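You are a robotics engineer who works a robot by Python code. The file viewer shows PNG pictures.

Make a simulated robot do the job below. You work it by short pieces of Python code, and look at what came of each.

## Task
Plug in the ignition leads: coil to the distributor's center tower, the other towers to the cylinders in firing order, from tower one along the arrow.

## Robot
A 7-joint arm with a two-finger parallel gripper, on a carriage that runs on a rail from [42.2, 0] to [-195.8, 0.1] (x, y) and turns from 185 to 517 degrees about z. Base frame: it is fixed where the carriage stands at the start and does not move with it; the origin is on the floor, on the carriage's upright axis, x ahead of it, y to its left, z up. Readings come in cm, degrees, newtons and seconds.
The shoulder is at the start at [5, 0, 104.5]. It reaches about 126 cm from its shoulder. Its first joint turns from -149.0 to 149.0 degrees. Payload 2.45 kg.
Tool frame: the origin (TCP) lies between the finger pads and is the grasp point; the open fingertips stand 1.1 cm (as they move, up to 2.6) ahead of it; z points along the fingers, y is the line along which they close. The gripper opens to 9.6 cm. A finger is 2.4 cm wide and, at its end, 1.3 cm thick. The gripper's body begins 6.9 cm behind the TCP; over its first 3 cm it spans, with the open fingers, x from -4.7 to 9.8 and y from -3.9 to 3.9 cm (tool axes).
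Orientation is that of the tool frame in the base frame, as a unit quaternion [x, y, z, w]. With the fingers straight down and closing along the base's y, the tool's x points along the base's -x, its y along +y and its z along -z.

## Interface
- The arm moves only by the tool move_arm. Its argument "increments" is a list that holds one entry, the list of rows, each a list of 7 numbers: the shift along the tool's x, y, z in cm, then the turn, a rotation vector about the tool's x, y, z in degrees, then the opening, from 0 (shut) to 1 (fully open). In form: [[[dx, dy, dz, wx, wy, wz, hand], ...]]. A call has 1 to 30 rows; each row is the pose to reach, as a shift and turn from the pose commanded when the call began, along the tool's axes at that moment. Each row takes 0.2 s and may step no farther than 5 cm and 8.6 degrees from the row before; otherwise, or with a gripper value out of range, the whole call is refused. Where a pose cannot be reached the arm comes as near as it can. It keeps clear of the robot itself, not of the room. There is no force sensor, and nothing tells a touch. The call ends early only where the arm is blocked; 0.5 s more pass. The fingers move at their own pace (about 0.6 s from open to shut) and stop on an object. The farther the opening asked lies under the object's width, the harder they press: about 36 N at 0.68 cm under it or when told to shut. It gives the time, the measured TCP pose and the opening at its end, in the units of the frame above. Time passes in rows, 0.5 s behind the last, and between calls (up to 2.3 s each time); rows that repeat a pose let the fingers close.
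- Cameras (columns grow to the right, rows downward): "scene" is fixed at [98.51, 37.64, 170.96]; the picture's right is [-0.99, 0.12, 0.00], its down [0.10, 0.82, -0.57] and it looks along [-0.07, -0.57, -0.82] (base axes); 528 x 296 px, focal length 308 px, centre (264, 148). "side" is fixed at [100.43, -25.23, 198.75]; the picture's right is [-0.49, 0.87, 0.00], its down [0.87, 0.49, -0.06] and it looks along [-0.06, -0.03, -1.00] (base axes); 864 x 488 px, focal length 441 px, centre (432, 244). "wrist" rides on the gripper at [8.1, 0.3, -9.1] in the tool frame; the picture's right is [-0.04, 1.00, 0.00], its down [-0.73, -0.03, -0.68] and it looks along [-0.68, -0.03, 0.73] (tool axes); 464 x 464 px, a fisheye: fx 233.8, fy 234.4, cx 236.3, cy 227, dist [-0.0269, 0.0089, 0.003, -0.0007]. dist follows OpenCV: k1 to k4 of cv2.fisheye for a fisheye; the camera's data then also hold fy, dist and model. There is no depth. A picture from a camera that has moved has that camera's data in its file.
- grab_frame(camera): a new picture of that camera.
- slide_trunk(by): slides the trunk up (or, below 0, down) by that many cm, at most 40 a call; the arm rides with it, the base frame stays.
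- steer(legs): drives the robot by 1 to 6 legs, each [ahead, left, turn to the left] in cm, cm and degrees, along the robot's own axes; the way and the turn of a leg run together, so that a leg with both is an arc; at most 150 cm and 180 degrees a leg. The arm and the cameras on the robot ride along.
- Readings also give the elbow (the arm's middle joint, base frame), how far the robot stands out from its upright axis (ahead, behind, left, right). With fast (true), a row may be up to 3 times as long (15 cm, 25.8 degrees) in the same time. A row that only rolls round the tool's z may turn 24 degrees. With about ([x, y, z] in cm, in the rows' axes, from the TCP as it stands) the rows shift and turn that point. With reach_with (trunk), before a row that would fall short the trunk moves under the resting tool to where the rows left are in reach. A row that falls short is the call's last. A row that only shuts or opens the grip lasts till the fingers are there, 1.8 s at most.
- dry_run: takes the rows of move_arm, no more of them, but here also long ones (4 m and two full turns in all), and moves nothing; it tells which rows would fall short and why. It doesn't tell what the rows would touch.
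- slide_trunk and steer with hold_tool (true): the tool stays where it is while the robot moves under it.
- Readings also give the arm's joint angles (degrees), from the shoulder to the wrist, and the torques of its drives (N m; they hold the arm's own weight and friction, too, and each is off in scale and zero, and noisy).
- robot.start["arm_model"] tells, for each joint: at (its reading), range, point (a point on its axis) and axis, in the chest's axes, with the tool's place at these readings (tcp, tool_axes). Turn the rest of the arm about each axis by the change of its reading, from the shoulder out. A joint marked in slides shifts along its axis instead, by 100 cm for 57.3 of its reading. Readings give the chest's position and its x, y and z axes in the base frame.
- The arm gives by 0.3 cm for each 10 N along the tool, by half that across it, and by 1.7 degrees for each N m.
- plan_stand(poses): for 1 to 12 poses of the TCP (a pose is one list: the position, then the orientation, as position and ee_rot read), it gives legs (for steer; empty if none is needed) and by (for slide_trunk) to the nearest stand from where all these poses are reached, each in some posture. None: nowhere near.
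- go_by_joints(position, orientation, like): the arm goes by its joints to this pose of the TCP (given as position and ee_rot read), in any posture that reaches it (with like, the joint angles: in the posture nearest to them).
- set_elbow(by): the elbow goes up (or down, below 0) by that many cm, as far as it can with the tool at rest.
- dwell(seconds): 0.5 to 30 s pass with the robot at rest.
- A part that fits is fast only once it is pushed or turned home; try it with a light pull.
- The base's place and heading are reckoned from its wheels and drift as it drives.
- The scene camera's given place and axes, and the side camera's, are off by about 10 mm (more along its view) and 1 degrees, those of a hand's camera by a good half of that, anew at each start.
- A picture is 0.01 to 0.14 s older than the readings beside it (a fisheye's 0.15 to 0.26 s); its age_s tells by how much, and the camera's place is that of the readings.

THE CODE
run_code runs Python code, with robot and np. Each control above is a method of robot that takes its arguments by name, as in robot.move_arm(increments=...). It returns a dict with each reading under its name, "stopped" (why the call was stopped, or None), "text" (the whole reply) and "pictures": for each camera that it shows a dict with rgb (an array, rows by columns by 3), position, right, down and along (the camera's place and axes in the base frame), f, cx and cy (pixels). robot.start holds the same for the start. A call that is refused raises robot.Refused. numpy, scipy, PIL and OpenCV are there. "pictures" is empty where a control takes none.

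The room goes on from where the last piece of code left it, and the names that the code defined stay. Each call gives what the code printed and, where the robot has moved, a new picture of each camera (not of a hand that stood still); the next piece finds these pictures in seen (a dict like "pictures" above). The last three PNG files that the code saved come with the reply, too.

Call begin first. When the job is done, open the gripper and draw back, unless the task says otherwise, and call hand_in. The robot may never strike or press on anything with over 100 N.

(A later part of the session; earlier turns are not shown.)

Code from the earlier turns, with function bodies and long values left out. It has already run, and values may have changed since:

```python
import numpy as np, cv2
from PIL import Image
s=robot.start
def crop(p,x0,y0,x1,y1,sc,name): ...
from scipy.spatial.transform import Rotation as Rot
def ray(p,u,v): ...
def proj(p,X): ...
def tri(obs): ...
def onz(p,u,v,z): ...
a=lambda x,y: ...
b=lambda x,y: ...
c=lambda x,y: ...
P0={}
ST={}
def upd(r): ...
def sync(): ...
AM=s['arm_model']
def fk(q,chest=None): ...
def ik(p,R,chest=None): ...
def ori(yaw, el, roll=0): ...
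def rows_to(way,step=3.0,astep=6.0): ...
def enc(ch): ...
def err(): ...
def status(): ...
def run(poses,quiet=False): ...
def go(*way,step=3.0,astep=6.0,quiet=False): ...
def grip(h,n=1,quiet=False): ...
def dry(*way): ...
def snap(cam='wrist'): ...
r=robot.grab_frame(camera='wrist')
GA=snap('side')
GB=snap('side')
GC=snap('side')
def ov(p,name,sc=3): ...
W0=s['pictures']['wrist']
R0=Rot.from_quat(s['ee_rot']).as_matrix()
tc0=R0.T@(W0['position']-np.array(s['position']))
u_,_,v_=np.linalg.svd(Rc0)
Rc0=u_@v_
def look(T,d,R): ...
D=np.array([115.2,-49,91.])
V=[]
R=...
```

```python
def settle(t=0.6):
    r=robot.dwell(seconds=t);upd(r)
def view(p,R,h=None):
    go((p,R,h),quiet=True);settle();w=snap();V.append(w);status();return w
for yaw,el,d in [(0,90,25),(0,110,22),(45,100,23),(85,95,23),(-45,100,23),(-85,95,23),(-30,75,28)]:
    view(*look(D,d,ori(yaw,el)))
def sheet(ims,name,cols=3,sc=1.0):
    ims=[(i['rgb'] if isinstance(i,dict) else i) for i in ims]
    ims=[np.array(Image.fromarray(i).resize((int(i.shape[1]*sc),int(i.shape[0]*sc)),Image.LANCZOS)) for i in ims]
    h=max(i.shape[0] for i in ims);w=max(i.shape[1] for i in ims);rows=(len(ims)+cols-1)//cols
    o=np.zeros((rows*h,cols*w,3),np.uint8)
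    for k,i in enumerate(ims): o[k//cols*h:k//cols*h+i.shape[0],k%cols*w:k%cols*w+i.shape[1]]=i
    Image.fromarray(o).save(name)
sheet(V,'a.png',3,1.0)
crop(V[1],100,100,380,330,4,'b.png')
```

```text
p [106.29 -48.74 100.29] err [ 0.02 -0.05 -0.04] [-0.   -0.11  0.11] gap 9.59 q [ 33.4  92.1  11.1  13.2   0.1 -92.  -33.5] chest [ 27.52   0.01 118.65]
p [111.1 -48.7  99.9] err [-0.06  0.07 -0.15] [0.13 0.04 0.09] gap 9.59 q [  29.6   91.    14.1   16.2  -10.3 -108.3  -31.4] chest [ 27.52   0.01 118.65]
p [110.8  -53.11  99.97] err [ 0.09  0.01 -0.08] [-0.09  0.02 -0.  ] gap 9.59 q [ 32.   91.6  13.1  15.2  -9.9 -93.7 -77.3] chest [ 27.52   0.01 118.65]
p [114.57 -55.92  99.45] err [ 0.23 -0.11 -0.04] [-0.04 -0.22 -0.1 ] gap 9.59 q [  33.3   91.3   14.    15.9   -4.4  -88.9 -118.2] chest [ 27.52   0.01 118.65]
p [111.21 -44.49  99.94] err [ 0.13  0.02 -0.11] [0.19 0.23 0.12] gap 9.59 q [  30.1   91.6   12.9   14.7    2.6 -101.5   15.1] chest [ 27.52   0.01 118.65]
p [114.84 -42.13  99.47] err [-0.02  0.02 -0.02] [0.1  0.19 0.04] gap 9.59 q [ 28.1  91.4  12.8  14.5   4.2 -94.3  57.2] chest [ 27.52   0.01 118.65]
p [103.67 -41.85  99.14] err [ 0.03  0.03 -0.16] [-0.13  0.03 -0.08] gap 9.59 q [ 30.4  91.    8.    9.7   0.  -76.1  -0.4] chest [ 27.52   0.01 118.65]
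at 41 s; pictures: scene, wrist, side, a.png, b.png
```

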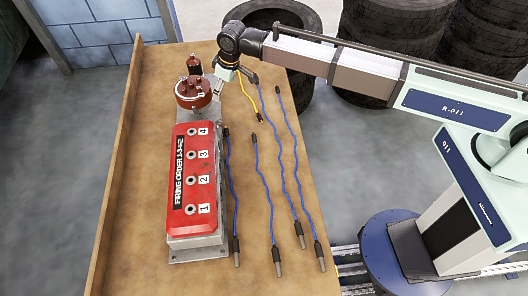

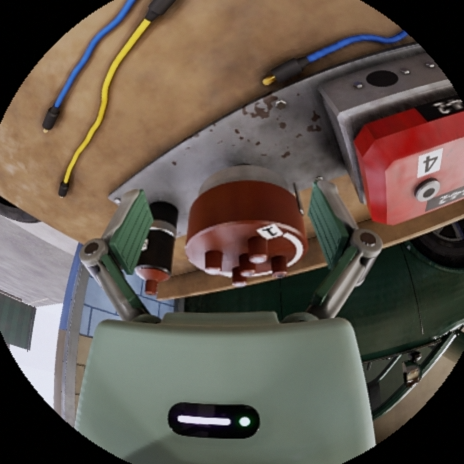

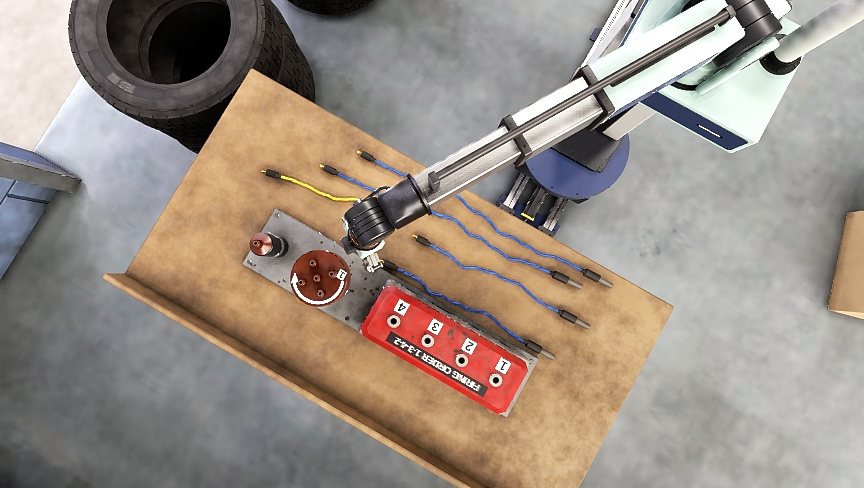

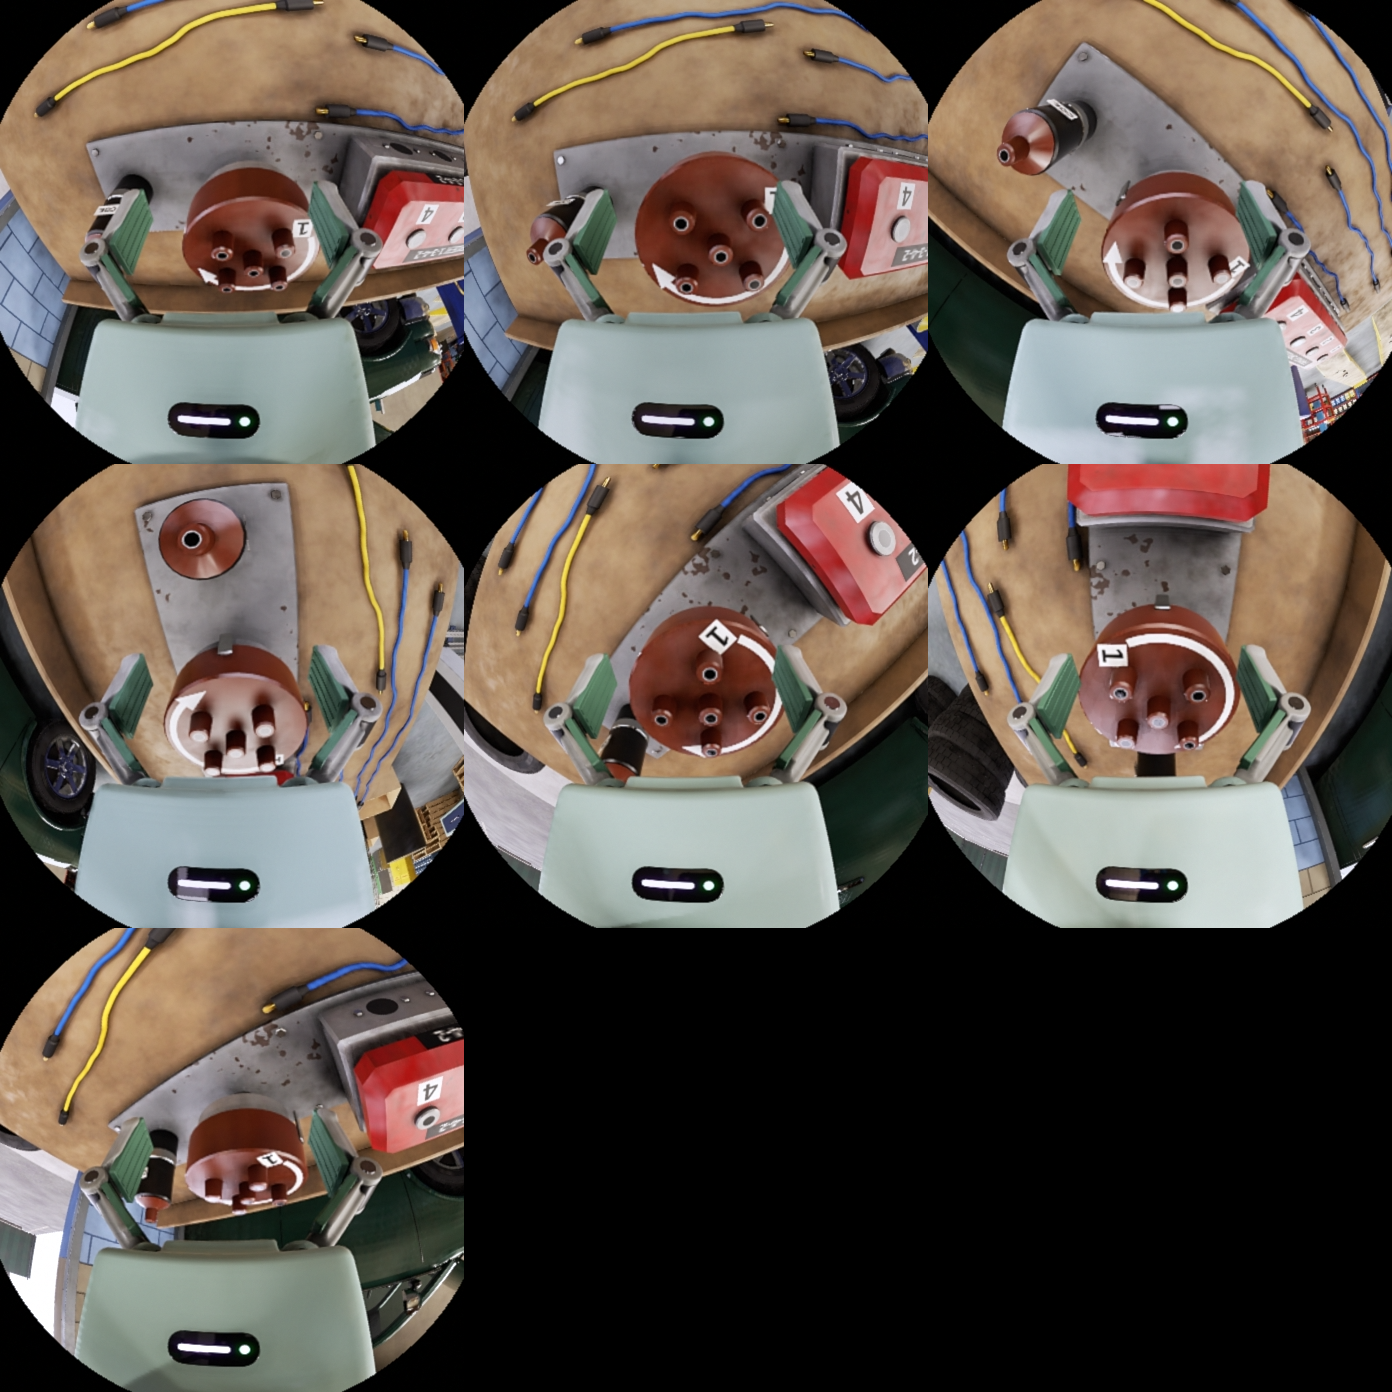

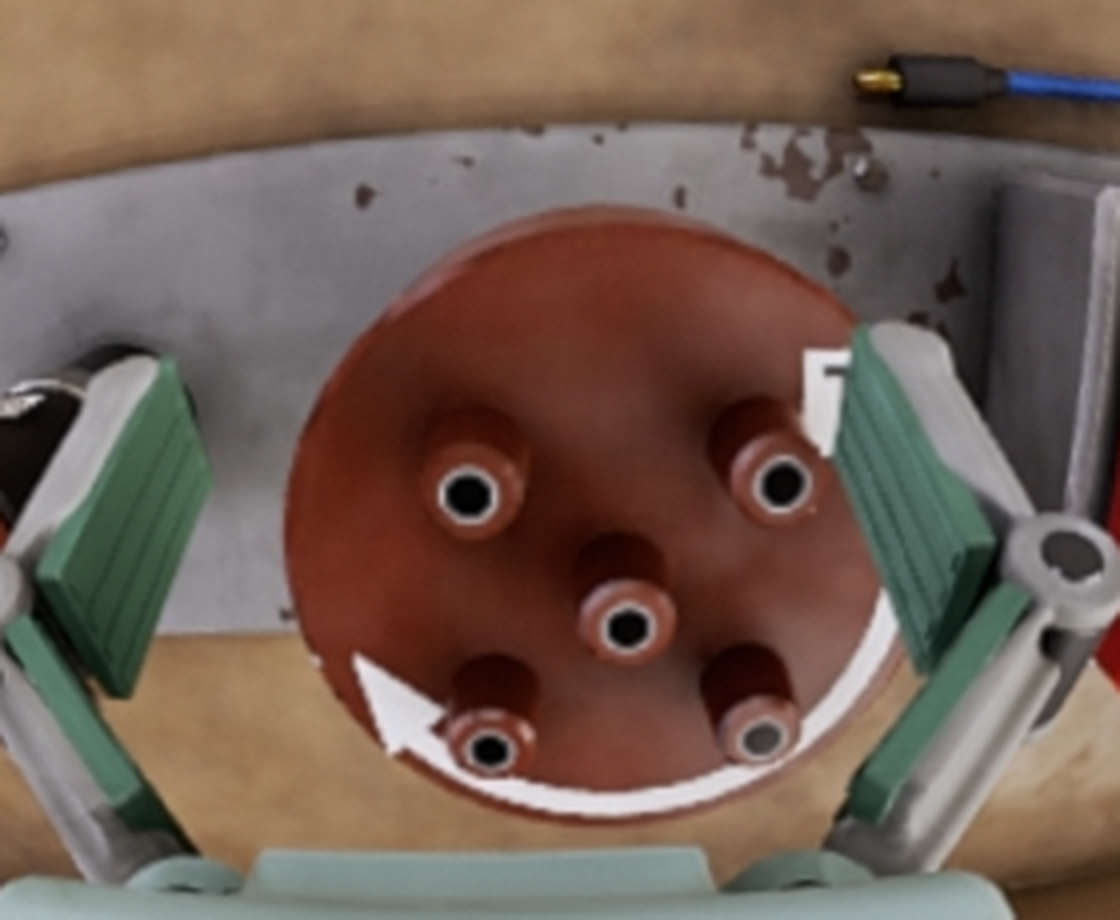

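```python
def camat(c,R): return np.asarray(c,float)-R@tc0,R
n0=len(V)
for c,yaw,el in [((110,-52,112),0,95),((112,-60,111),0,105),((111,-57,111),50,100),((112,-43,111),-50,100),((115,-42,111),-90,105),((112,-36,112),-20,100),((111,-23,111),0,105),((110,-12,111),0,100),((111,-3,111),0,108),((111,-9,111),50,100),((111,-18,111),-50,100)]:
    p,R=camat(c,ori(yaw,el));assert p[2]>98.5,p
    view(p,R)
sheet(V[n0:],'a.png',4,0.9)
```

```text
p [117.36 -52.39 102.43] err [ 0.16 -0.06  0.13] [-0.11  0.04  0.  ] gap 9.59 q [ 31.2  92.9  15.   16.6  -2.6 -97.2 -31.3] chest [ 27.52   0.01 118.65]
STOPPED None time_s: 43.7
position: [117.15, -56.79, 100.99]
ee_rot: [0.002, 0.996, 0.0, -0.089]
finger_gap: 9.59
joint angles: [32.7, 92.0, 16.8, 17.1, -5.6, -100.6, -33.1]
joint torques: [-0.36, 28.88, 0.05, 1.11, -0.35, -0.36, 0.26]
elbow: [112.56, -51.31, 122.23]
out of reach, approached as far as the arm can: row 2 (row 2: joint 3, 4 at its end (1 is at the shoulder); short by 1.0 cm and 1.0 degrees)
joints allow a turn about the tool's z of: [200.0, -130.0]
trunk travel left (down, up): [-69.2, 1.8]
robot x, y, heading: [27.9, 0.01, -0.1]
stands out: [99.1, 244.3, 28.1, 63.7]
chest position: [27.52, 0.02, 118.65]
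chest axes: [[1.0, -0.0001, 0.0], [0.0001, 1.0, -0.0001], [0.0, 0.0001, 1.0]]
p [117.15 -56.79 100.99] err [-0.26  3.54  0.8 ] [-0.03 -4.79 -0.23] gap 9.59 q [  32.7   92.    16.8   17.1   -5.6 -100.6  -33.1] chest [ 27.52   0.02 118.65]
Traceback (most recent call last):
  File "code8", line 6, in <module>
    view(p,R)
    ~~~~^^^^^
  File "code7", line 5, in view
    go((p,R,h),quiet=True);settle();w=snap();V.append(w);status();return w
    ~~^^^^^^^^^^^^^^^^^^^^
  File "code4", line 63, in go
    def go(*way,step=3.0,astep=6.0,quiet=False): return run(rows_to(way,step,astep),quiet)
                                                        ~~~^^^^^^^^^^^^^^^^^^^^^^^^^^^^^^^
  File "code4", line 60, in run
    print('STOPPED',r['stopped'],r['text']);status();sync();raise RuntimeError('stopped')
                                                            ^^^^^^^^^^^^^^^^^^^^^^^^^^^^^
RuntimeError: stopped
at 44 s; pictures: scene, wrist, side
```

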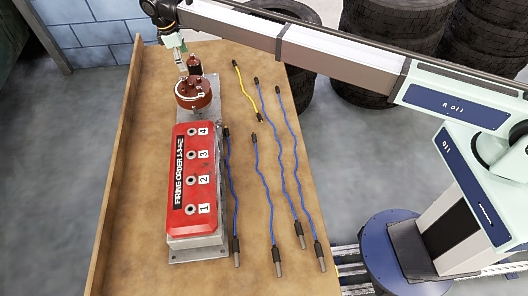

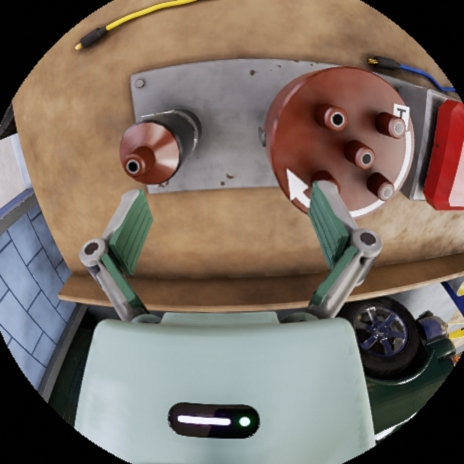

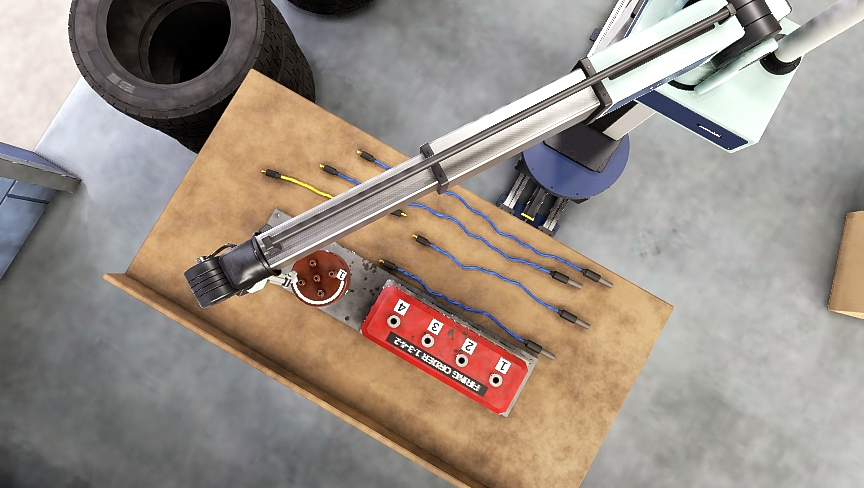

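```python
def ika(p,R,near=None):
    w=np.asarray(p)-21.66*R[:,2]-ST['chest']-np.array([5,0,0])
    j1=-np.degrees(np.arctan2(w[1],w[0]));L=np.linalg.norm(w);j2=90+np.degrees(np.arcsin(w[2]/L));e=18.07+(L-77.54)*0.572958
    _,Rz=fk([j1,j2,e/2,e/2,0,0,0])
    M=Rz.T@R   # rotations about z, (+-)y, z of the tool at zero wrist
    a,b,c=Rot.from_matrix(M).as_euler('ZYZ',degrees=True)
    wrap=lambda x:(x+180)%360-180
    sols=[np.array([j1,j2,e,a,b,c]),np.array([j1,j2,e,wrap(a+180),-b,wrap(c+180)])]
    if near is None: near=ST['q'][4:]
    return min(sols,key=lambda x:np.abs(x[3:]-near).sum())
print(ika(ST['p'],ST['R']),ST['q'])
def check(poses,verbose=False):
    near=ST['q'][4:];ok=True
    for i,(p,R,h) in enumerate(poses):
        x=ika(p,R,near)
        bad=not(38<x[1]<138 and 0.3<x[2]<33.7 and abs(x[3])<163 and abs(x[4])<114.5 and abs(x[5])<171) or np.abs(x[3:]-near).max()>45
        if bad: ok=False
        if bad or verbose: print(i,p,x,'BAD' if bad else '')
        near=x[3:]
    return ok
def go(*way,step=3.0,astep=6.0,quiet=False):
    ps=rows_to(way,step,astep)
    assert check(ps),'limits'
    return run(ps,quiet)
settle();V.append(snap())
for c,yaw,el in [((111,-57,111),50,100),((112,-43,111),-50,100),((115,-42,111),-90,105),((112,-36,112),-20,100),((111,-23,111),0,105),((110,-12,111),0,100),((111,-3,111),0,108),((111,-9,111),50,100),((111,-18,111),-50,100)]:
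    p,R=camat(c,ori(yaw,el));assert p[2]>98.5,p
    view(p,R)
sheet(V[n0:],'a.png',4,0.9)
```

```text
[ 32.71  91.99  33.92  -5.58 100.58 -33.1 ] [  32.7   92.    16.8   17.1   -5.6 -100.6  -33.1]
0 [116.95 -56.3  100.96] [ 32.38  91.99  33.54  -6.32 100.02 -38.4 ] BAD
Traceback (most recent call last):
  File "code9", line 29, in <module>
    view(p,R)
    ~~~~^^^^^
  File "code7", line 5, in view
    go((p,R,h),quiet=True);settle();w=snap();V.append(w);status();return w
    ~~^^^^^^^^^^^^^^^^^^^^
  File "code9", line 24, in go
    assert check(ps),'limits'
           ~~~~~^^^^
AssertionError: limits
at 44 s; pictures: scene, wrist, side
```

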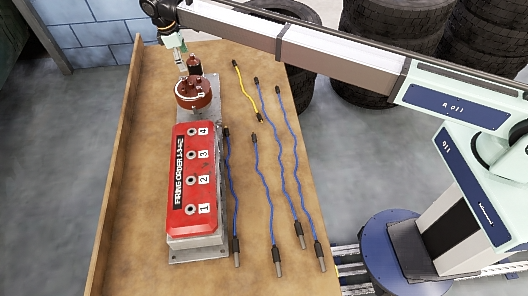

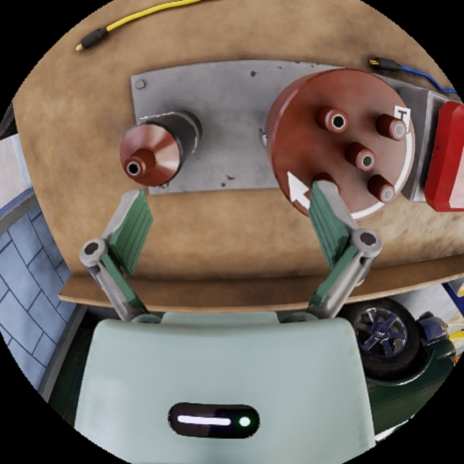

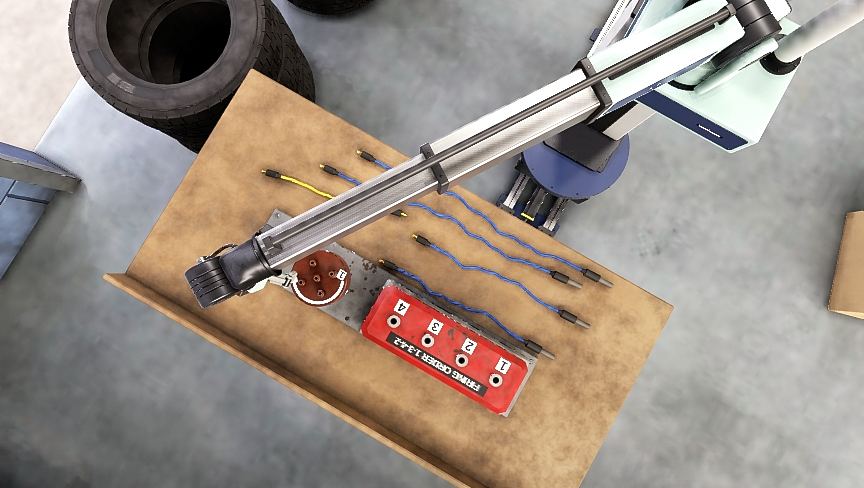

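```python
def ika(p,R,near=None):
    w=np.asarray(p)-21.66*R[:,2]-ST['chest']-np.array([5,0,0])
    j1=-np.degrees(np.arctan2(w[1],w[0]));L=np.linalg.norm(w);j2=90+np.degrees(np.arcsin(w[2]/L));e=18.07+(L-77.54)*0.572958
    _,Rz=fk([j1,j2,e/2,e/2,0,0,0])
    a,b,c=Rot.from_matrix(Rz.T@R).as_euler('ZYZ',degrees=True)
    wrap=lambda x:(x+180)%360-180
    sols=[np.array([j1,j2,e,a,-b,c]),np.array([j1,j2,e,wrap(a+180),b,wrap(c+180)])]
    if near is None: near=ST['q'][4:]
    return min(sols,key=lambda x:np.abs(x[3:]-near).sum())
print(ika(ST['p'],ST['R']),ST['q'])
def gj(p,R,like=None):
    kw={} if like is None else {'like':[float(x) for x in like]}
    r=robot.go_by_joints(position=[float(x) for x in p],orientation=[float(x) for x in Rot.from_matrix(R).as_quat()],**kw);upd(r)
    ST['cp']=np.array(p,float);ST['cR']=R.copy();status()
    if r['stopped']: print(r['text']);sync();raise RuntimeError('stopped')
gj([114,-54,104],ori(0,98),ST['q'])
for c,yaw,el in [((111,-57,111),50,100),((112,-43,111),-50,100),((115,-42,111),-90,105),((112,-36,112),-20,100),((111,-23,111),0,105),((110,-12,111),0,100),((111,-3,111),0,108),((111,-9,111),50,100),((111,-18,111),-50,100)]:
    p,R=camat(c,ori(yaw,el));assert p[2]>98.5,p
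    view(p,R)
sheet(V[n0:],'a.png',4,0.9)
```

```text
[  32.69   91.98   33.92   -5.57 -100.56  -33.08] [  32.6   92.    16.8   17.1   -5.6 -100.5  -33.1]
p [113.98 -54.01 103.97] err [-0.02 -0.01 -0.03] [ 0.11 -0.09 -0.12] gap 9.59 q [  32.6   93.9   15.5   15.7   -4.2 -100.6  -33. ] chest [ 27.59   0.04 118.67]
p [115.35 -52.26 100.79] err [0.03 0.11 0.09] [-0.07  0.1  -0.01] gap 9.59 q [ 30.1  91.9  14.9  15.2  -9.9 -93.6 -80.6] chest [ 27.56   0.06 118.67]
p [116.02 -48.03 100.82] err [0.21 0.03 0.12] [0.11 0.2  0.01] gap 9.59 q [  30.7   91.9   15.3   15.5    3.3 -101.4   19.6] chest [ 27.56   0.06 118.67]
p [114.75 -47.3  100.13] err [ 0.08  0.11 -0.06] [-0.05 -0.14 -0.18] gap 9.59 q [ 32.9  91.4  14.7  14.9  12.8 -99.3  58.4] chest [ 27.56   0.06 118.67]
p [117.97 -38.44 101.66] err [ 0.14  0.04 -0.04] [-0.19 -0.29 -0.11] gap 9.59 q [  24.1   92.5   14.6   14.8   -0.8 -102.2   -4.1] chest [ 27.56   0.06 118.67]
p [116.51 -23.35 100.14] err [ 0.1  -0.02 -0.05] [-0.01  0.06 -0.11] gap 9.59 q [  14.6   91.5   13.2   13.4   -3.9 -106.   -15.1] chest [ 27.56   0.06 118.67]
p [116.3  -12.51 100.71] err [-0.03 -0.18  0.01] [ 0.23 -0.02 -0.02] gap 9.59 q [   8.1   92.2   12.1   12.3   -1.2 -102.2   -8.2] chest [ 27.56   0.06 118.67]
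p [115.87  -3.5   99.94] err [ 0.04 -0.17  0.02] [ 0.23 -0.17 -0.04] gap 9.59 q [   2.2   91.2   12.5   12.7   -0.5 -109.2   -2.3] chest [ 27.56   0.06 118.67]
p [115.33  -4.44 100.69] err [ 0.01 -0.07 -0.01] [-0.03 -0.01 -0.11] gap 9.59 q [  1.   92.2  11.2  11.3  -7.9 -98.4 -51.6] chest [ 27.56   0.06 118.67]
p [114.81 -23.03 100.7 ] err [-0.    0.03 -0.  ] [-0.04  0.14  0.02] gap 9.59 q [  17.    92.2   12.2   12.3    5.5 -100.7   33.6] chest [ 27.56   0.06 118.67]
at 72 s; pictures: scene, wrist, side, a.png
```

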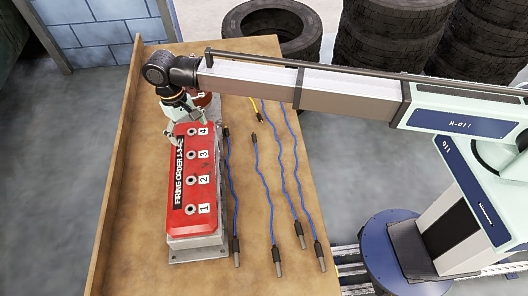

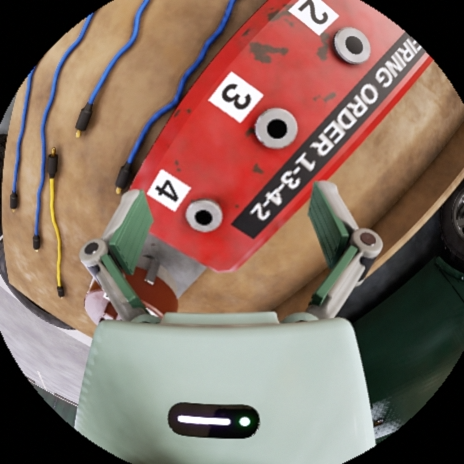

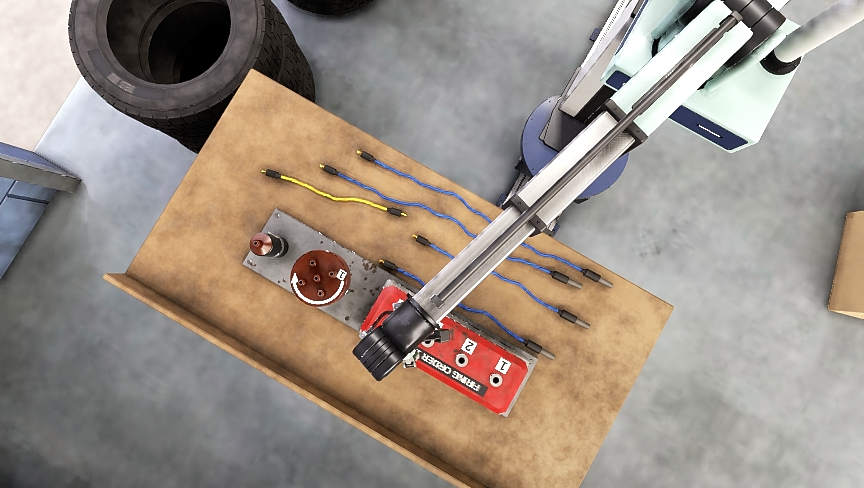

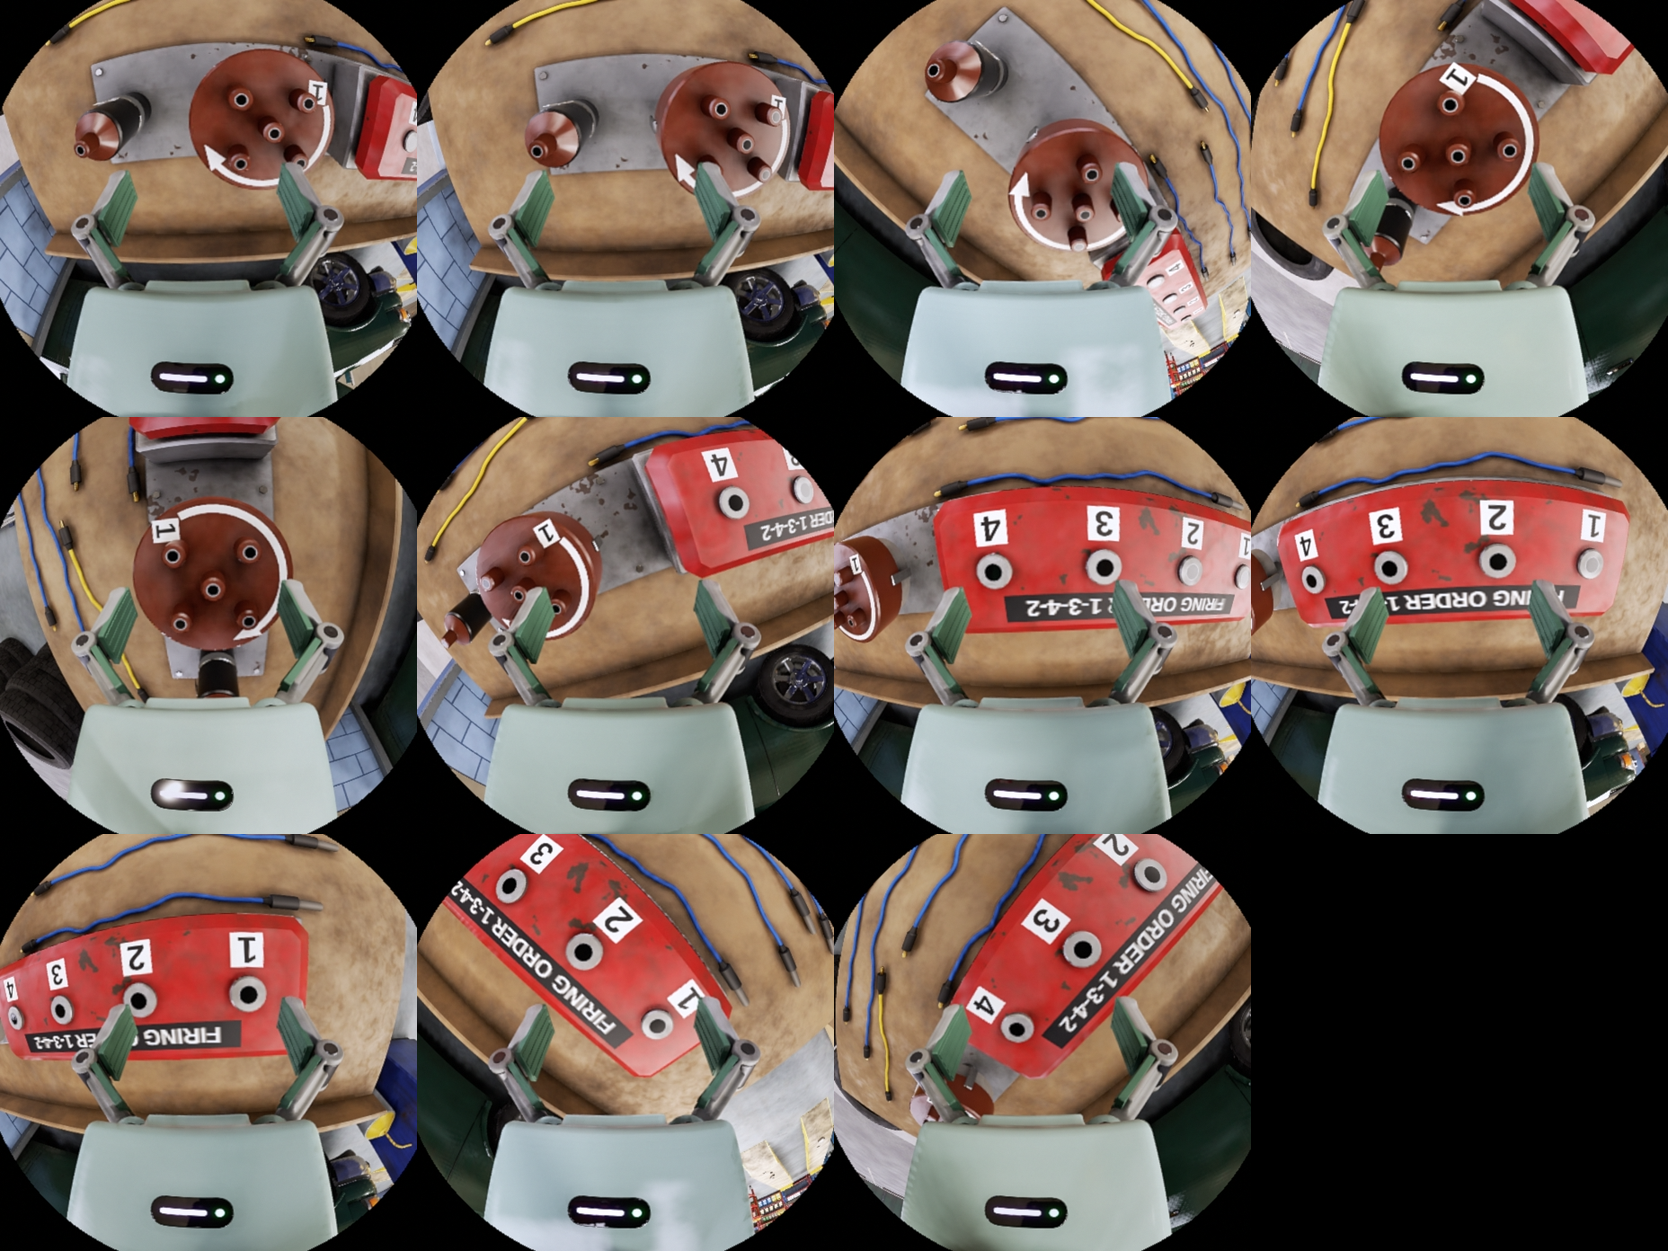

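```python
def tilt(R,ax,deg): return Rot.from_rotvec(np.array(ax,float)*np.radians(deg)).as_matrix()@R
n1=len(V)
go(([110,-22,108],ori(0,90)),quiet=True)
for c,R in [((108,-26,114),tilt(ori(0,90),(1,0,0),30)),((108,-20,114),tilt(ori(0,90),(1,0,0),-30)),((109,-21,111),ori(0,70)),((109,-21,110),ori(0,55)),((109,-49,111),ori(0,60)),((109,-44,113),tilt(ori(0,90),(1,0,0),-30)),((109,-54,113),tilt(ori(0,90),(1,0,0),30))]:
    p,R=camat(c,R);assert p[2]>100,p
    view(p,R)
sheet(V[n1:],'a.png',4,0.9)
```

```text
p [115.97 -21.78 106.01] err [-0.05 -0.01  0.01] [ 0.02 -0.28  0.16] gap 9.59 q [  21.4   93.9   12.5   12.6   28.7 -103.7  -17. ] chest [ 27.56   0.06 118.67]
p [116.15 -24.8  106.29] err [ 0.13  0.01 -0.05] [0.2  0.14 0.08] gap 9.59 q [  9.5  94.4  11.1  11.2 -29.3 -89.1 -10.6] chest [ 27.56   0.06 118.67]
p [119.66 -21.33 105.3 ] err [0.03 0.   0.05] [-0.    0.08 -0.  ] gap 9.59 q [ 15.   94.8  10.5  10.6   5.4 -75.7 -15.5] chest [ 27.56   0.06 118.67]
p [120.75 -21.31 107.15] err [-0.01  0.02 -0.05] [0.07 0.09 0.14] gap 9.59 q [ 15.7  94.5   9.4   9.5  10.3 -61.1 -18.2] chest [ 27.56   0.06 118.67]
p [120.64 -49.27 107.04] err [ 0.17  0.06 -0.14] [-0.14 -0.27  0.08] gap 9.59 q [ 32.6  94.4  13.   13.2  16.8 -69.1 -35.2] chest [ 27.56   0.06 118.67]
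p [117.05 -48.86 105.28] err [ 0.03 -0.05 -0.06] [-0.27 -0.03 -0.11] gap 9.59 q [ 24.2  93.3  13.3  13.5 -27.7 -81.  -22.7] chest [ 27.56   0.06 118.67]
p [117.01 -49.73 105.  ] err [-0.01  0.04 -0.  ] [-0.09 -0.22 -0.06] gap 9.59 q [  35.7   92.8   16.6   16.7   25.6 -109.3  -30.7] chest [ 27.56   0.06 118.67]
at 93 s; pictures: scene, wrist, side, a.png
```

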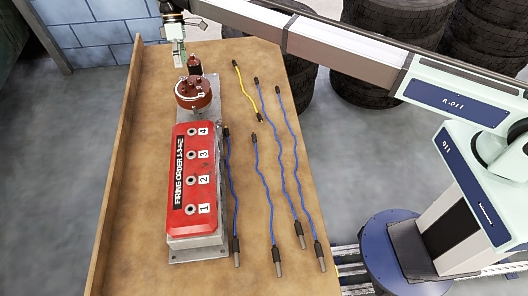

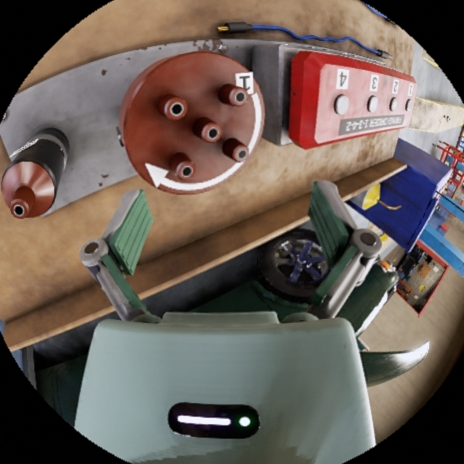

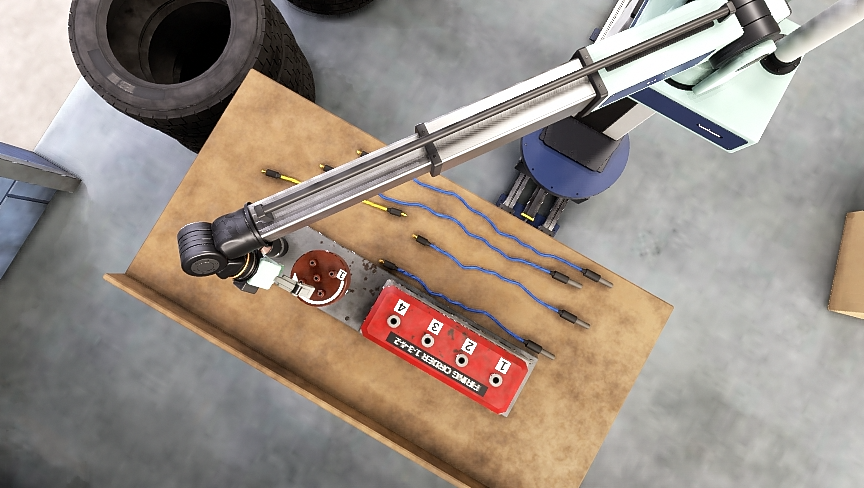

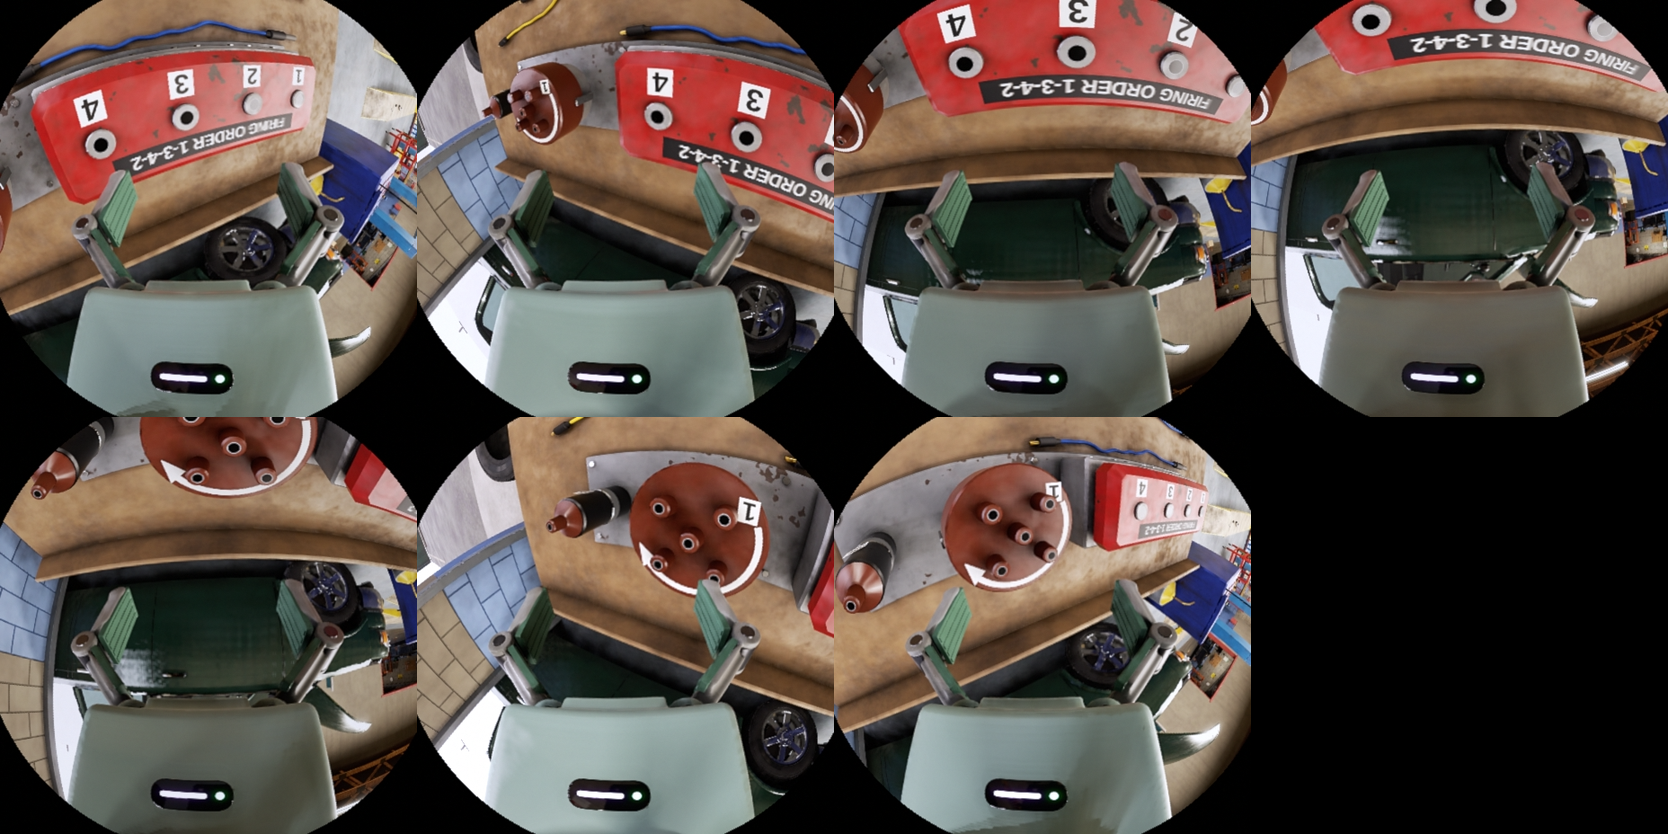

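```python
from scipy.optimize import least_squares
from scipy import ndimage as ndi
def Rcam(v):
    M=np.stack([v['right'],v['down'],v['along']],1);u,_,w=np.linalg.svd(M);return u@w
CAL=np.zeros(6)
def cam(v,cal=None,dp=None):
    cal=CAL if cal is None else cal
    R=Rcam(v);t=np.array(v['position'],float)
    if dp is not None:
        tcp=t-R@Rc0.T@tc0;dR=Rot.from_rotvec(np.radians(dp[3:])).as_matrix()
        t=tcp+dp[:3]+dR@(t-tcp);R=dR@R
    t=t+R@cal[:3];R=R@Rot.from_rotvec(np.radians(cal[3:6])).as_matrix()
    o=dict(v);o['position']=t;o['right'],o['down'],o['along']=R.T
    return o
def rect(c,C,half,res,ex=(1,0,0),ey=(0,-1,0)):
    hx,hy=(half,half) if np.isscalar(half) else half
    gx=np.arange(-hx,hx+1e-9,res);gy=np.arange(-hy,hy+1e-9,res)
    X=np.asarray(C,float)+gx[None,:,None]*np.array(ex,float)+gy[:,None,None]*np.array(ey,float)
    uv=(proj(c,X)-0.5).astype(np.float32)
    return cv2.remap(c['rgb'],uv[...,0],uv[...,1],cv2.INTER_CUBIC),X
def findhole(c,H,r,search=1.5):
    res=0.025;half=search+2*r
    im,X=rect(c,H,half,res);g=im.astype(np.float32)[...,1:].mean(-1)
    n=int(1.3*r/res);yy,xx=np.mgrid[-n:n+1,-n:n+1];rr=np.hypot(xx,yy)*res
    T=cv2.GaussianBlur(((rr>r)&(rr<1.35*r if r<0.55 else rr<9)).astype(np.float32),(0,0),2)
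    m=cv2.matchTemplate(g,T,cv2.TM_CCOEFF_NORMED);i,j=np.unravel_index(m.argmax(),m.shape)
    sc=m[i,j];i+=n;j+=n
    return X[i,j],sc,im[max(0,i-2*n):i+2*n,max(0,j-2*n):j+2*n]
HN=['coil','ctr','T1','TB','TC','TD','c4','c3','c2','c1']
H={k:P0[k].copy() for k in HN}
for k in HN:H[k][2]=91.5
ims=[]
for vi,k in [(10,'ctr'),(10,'T1'),(11,'TB'),(3,'coil'),(13,'c3'),(15,'c1')]:
    ims.append(rect(cam(V[vi]),H[k],2.5,0.0125)[0])
sheet(ims,'a.png',3)
```

```text
at 93 s; pictures: a.png
```

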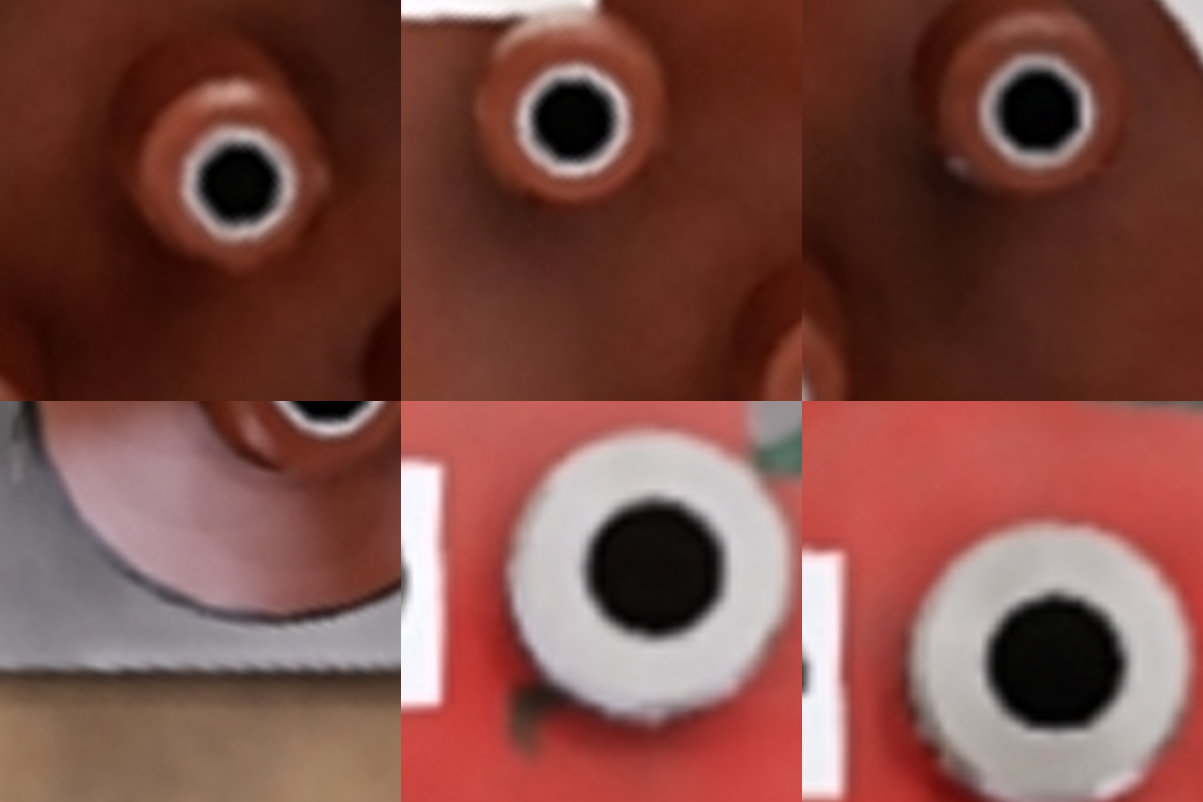

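```python
RH={k:(0.8 if k[0]=='c' and k[1].isdigit() else 0.5) for k in HN}
def detect(search,thr=0.8,DP=None):
    obs=[]
    for vi,v in enumerate(V):
        c=cam(v,dp=None if DP is None or vi>=len(DP) else DP[vi])
        for k in HN:
            d=H[k]-c['position'];L=np.linalg.norm(d)
            u=proj(c,H[k])
            if L>32 or -d[2]/L<0.6 or not(8<u[0]<456 and 8<u[1]<310):continue
            X,sc,im=findhole(c,H[k],RH[k],search)
            if sc>thr: obs.append((vi,k,proj(c,X),sc))
    return obs
def ba(obs,free=True,sp=0.06,sr=0.1):
    nv=len(V)
    def un(x): return x[:6],x[6:6+30].reshape(-1,3),(x[36:].reshape(-1,6) if free else np.zeros((nv,6)))
    byv={}
    for o in obs: byv.setdefault(o[0],[]).append(o)
    def f(x):
        cal,P,DP=un(x);r=[]
        for vi,os in byv.items():
            c=cam(V[vi],cal,DP[vi]);r.append(((proj(c,P[[HN.index(o[1]) for o in os]])-np.array([o[2] for o in os]))/0.25).ravel())
        r.append(cal/np.array([.7,.7,.7,.8,.8,.8]))
        r.append((P-np.array([H[k] for k in HN])).ravel()/10)
        if free:r.append((DP/np.array([sp]*3+[sr]*3)).ravel())
        return np.concatenate(r)
    x0=np.concatenate([CAL,np.array([H[k] for k in HN]).ravel()]+([np.zeros(nv*6)] if free else []))
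    o=least_squares(f,x0,loss='soft_l1',f_scale=2)
    cal,P,DP=un(o.x);res=o.fun[:2*len(obs)]*0.25
    cov=np.linalg.inv(o.jac.T@o.jac);sd=np.sqrt(np.diag(cov))
    print('n',len(obs),'rms',res.std(),'max',np.abs(res).max(),'cal',cal,'sd',sd[:6])
    return cal,P,DP,res
H['coil'][:2]+=[0.6,2.2]
for k in HN[1:6]:H[k][:2]+=[0.4,0.8]
obs=detect(1.8,0.75)
CAL,P,DP,res=ba(obs,False)
for k,p in zip(HN,P):H[k]=p;print(k,p,sum(o[1]==k for o in obs))
```

```text
n 59 rms 10.13583533282068 max 42.23836202998271 cal [ 0.3   1.19 -0.15  1.92  0.11  1.02] sd [0.05 0.08 0.05 0.28 0.18 0.08]
coil [115.37 -62.92  97.94] 3
ctr [115.08 -48.44  93.26] 8
T1 [113.7  -45.88  90.33] 7
TB [115.95 -46.46  96.56] 8
TC [118.85 -50.65  91.01] 6
TD [112.98 -49.68  97.33] 5
c4 [115.24 -27.11  95.42] 6
c3 [115.28 -18.12  95.33] 7
c2 [115.31  -9.11  95.53] 6
c1 [115.39  -0.23  95.42] 3
at 93 s; pictures: none, as the robot has not moved
```

```python
CAL=np.zeros(6)
g=lambda x,y:(100+x/4,100+y/4)
m1={'TD':g(468,493),'T1':g(784,482),'ctr':g(628,627),'TC':g(489,749),'TB':g(763,738)}
m4={'T1':(710-464,673-464),'TD':(662-464,717-464),'ctr':(710-464,718-464),'TB':(759-464,715-464),'TC':(711-464,750-464)}
m0={'TD':(221,255),'T1':(286,252),'ctr':(254,272),'TC':(226,288),'TB':(279,286)}
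for k in m1:
    X,e=tri([(V[1],*m1[k]),(V[4],*m4[k]),(V[0],*m0[k])]);print(k,X,e);H[k]=X
X,e=tri([(V[3],190,540-464),(V[2],1003-928,156),(V[1],532-464,257)]);print(X,e);H['coil']=X
RH={k:(0.65 if k[0]=='c' and k[1].isdigit() else 0.38) for k in HN}
obs=detect(1.2,0.75)
CAL,P,DP,res=ba(obs,False)
for k,p in zip(HN,P):H[k]=p;print(k,p,sum(o[1]==k for o in obs))
obs=detect(0.5,0.75)
CAL,P,DP,res=ba(obs,True)
for k,p in zip(HN,P):H[k]=p;print(k,p,sum(o[1]==k for o in obs))
print(DP)
```

```text
TD [112.53 -50.15  96.57] [0.11, 0.41, 0.36]
T1 [112.48 -44.82  96.63] [0.05, 0.29, 0.3]
ctr [115.13 -47.49  96.63] [0.06, 0.26, 0.21]
TC [117.9  -50.19  96.44] [0.1, 0.35, 0.26]
TB [117.84 -44.84  96.5 ] [0.06, 0.3, 0.27]
[115.34 -63.52  97.49] [0.46, 0.06, 0.52]
n 87 rms 0.9417414474918518 max 2.5402955617842906 cal [ 0.39  0.7  -0.47  0.13  0.28  0.48] sd [0.02 0.03 0.02 0.1  0.06 0.04]
coil [115.29 -63.02  97.98] 8
ctr [115.28 -47.04  97.98] 12
T1 [112.73 -44.5   97.97] 10
TB [117.82 -44.53  97.92] 8
TC [117.8  -49.61  98.  ] 9
TD [112.74 -49.59  97.99] 12
c4 [115.25 -27.07  95.47] 9
c3 [115.26 -18.09  95.45] 10
c2 [115.24  -9.08  95.5 ] 6
c1 [115.3   -0.07  95.41] 3
n 86 rms 0.0967110418878755 max 0.35689502886239666 cal [ 0.41  0.73 -0.46  0.18  0.29  0.48] sd [0.03 0.04 0.04 0.11 0.1  0.07]
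coil [115.27 -63.01  97.99] 8
ctr [115.27 -47.04  97.96] 12
T1 [112.73 -44.5   97.98] 9
TB [117.81 -44.5   97.97] 8
TC [117.82 -49.59  97.96] 9
TD [112.72 -49.59  97.97] 11
c4 [115.29 -27.07  95.41] 9
c3 [115.28 -18.06  95.44] 10
c2 [115.29  -9.07  95.43] 7
c1 [115.3   -0.05  95.38] 3
[[ 0.04  0.09  0.03  0.01 -0.01  0.02]
 [ 0.02  0.08 -0.07  0.01  0.02  0.02]
 [-0.06 -0.04 -0.   -0.03  0.01  0.02]
 [ 0.01  0.07 -0.    0.   -0.    0.  ]
 [-0.02 -0.14  0.08 -0.05 -0.01  0.04]
 [ 0.03  0.08  0.02 -0.03 -0.    0.05]
 [ 0.   -0.    0.   -0.   -0.   -0.  ]
 [-0.08 -0.01 -0.04 -0.04  0.01 -0.01]
 [-0.04 -0.06 -0.04 -0.03 -0.    0.04]
 [ 0.04 -0.06 -0.   -0.03 -0.01  0.02]
 [ 0.04 -0.1   0.04 -0.01 -0.   -0.03]
 [-0.06  0.09 -0.07  0.02  0.01  0.  ]
 [ 0.01 -0.02  0.01 -0.03 -0.01 -0.03]
 [-0.03 -0.09 -0.02 -0.08  0.01  0.07]
 [ 0.04  0.08 -0.02  0.05 -0.01 -0.02]
 [-0.05  0.02 -0.02  0.03  0.01 -0.1 ]
 [ 0.01 -0.13  0.03 -0.07 -0.    0.02]
 [ 0.06 -0.07  0.01 -0.01 -0.01 -0.02]
 [-0.05  0.03  0.01  0.03  0.02 -0.01]
 [ 0.1   0.15 -0.03  0.06 -0.04 -0.02]
 [ 0.01 -0.02  0.03  0.03  0.   -0.  ]
 [-0.01  0.03  0.05 -0.02  0.02  0.07]
 [ 0.08  0.08 -0.03  0.09 -0.04 -0.02]
 [-0.03 -0.    0.    0.    0.01 -0.01]
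 [-0.05 -0.07  0.02 -0.    0.02 -0.02]]
at 93 s; pictures: none, as the robot has not moved
```

```python
E=np.array([v['tp']-v['cp'] for v in V]);ok=[i for i in range(len(V)) if i not in(6,8)]
print('rep-cmd',E[ok].std(0),E[ok].mean(0),'true-rep',DP[ok,:3].std(0),'true-cmd',(E+DP[:,:3])[ok].std(0))
# does picture pose equal reading?
for v in V[:4]:
    R=Rcam(v)@Rc0.T;print(np.array(v['position'])-R@tc0-v['tp'],np.degrees(Rot.from_matrix(R@v['tR'].T).as_rotvec()))
print('true cam in tool',tc0+Rc0@CAL[:3])
go(([108,-50,112],ori(0,90)),quiet=True)
n2=len(V)
for c,yaw,el in [((88,-70,112),0,100),((86,-48,112),0,100),((95,-34,114),0,100),((90,-12,112),0,100),((90,10,112),0,100),((80,10,112),0,100)]:
    p,R=camat(c,ori(yaw,el));assert p[2]>101,p
    view(p,R)
sheet(V[n2:],'a.png',3,1.2)
```

```text
rep-cmd [0.08 0.07 0.07] [ 0.06 -0.01 -0.02] true-rep [0.05 0.08 0.04] true-cmd [0.1  0.1  0.08]
[ 0.07 -0.11 -0.22] [-0.01 -0.04 -0.12]
[ 0.04 -0.18  0.1 ] [-0.1   0.05 -0.11]
[ 0.1  -0.08 -0.08] [-0.03 -0.1  -0.2 ]
[ 0.01 -0.02 -0.14] [ 0.06  0.16 -0.15]
true cam in tool [ 7.78  0.74 -9.87]
p [ 94.26 -70.39 101.63] err [-0.07 -0.06 -0.07] [ 0.1  -0.02 -0.12] gap 9.59 q [ 47.1  92.6  14.4  14.5  -7.3 -99.3 -47.8] chest [ 27.56   0.06 118.67]
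p [ 92.36 -48.38 101.62] err [ 0.03 -0.05 -0.08] [ 0.1  -0.13 -0.12] gap 9.59 q [  37.3   93.1    9.7    9.8   -6.  -101.   -38. ] chest [ 27.56   0.06 118.67]
p [101.35 -34.56 103.76] err [ 0.02 -0.23  0.06] [ 0.1  -0.13 -0.12] gap 9.59 q [  25.4   94.5    9.9   10.    -4.3 -103.4  -26. ] chest [ 27.56   0.06 118.67]
p [ 96.34 -12.17 101.59] err [ 0.01  0.16 -0.11] [ 0.1  -0.13 -0.12] gap 9.59 q [  10.3   93.6    6.5    6.6   -1.7 -103.3  -10.5] chest [ 27.56   0.06 118.67]
p [ 96.35   9.66 101.75] err [ 0.02 -0.01  0.05] [ 0.1  -0.13 -0.12] gap 9.59 q [  -8.1   93.6    6.4    6.5    1.5 -103.4    8.4] chest [ 27.56   0.06 118.67]
p [ 86.47   9.81 101.7 ] err [ 0.14  0.14 -0.  ] [ 0.22 -0.02 -0.13] gap 9.59 q [  -9.6   94.2    3.6    3.6    1.8 -103.9    9.9] chest [ 27.56   0.06 118.67]
at 109 s; pictures: scene, wrist, side, a.png
```

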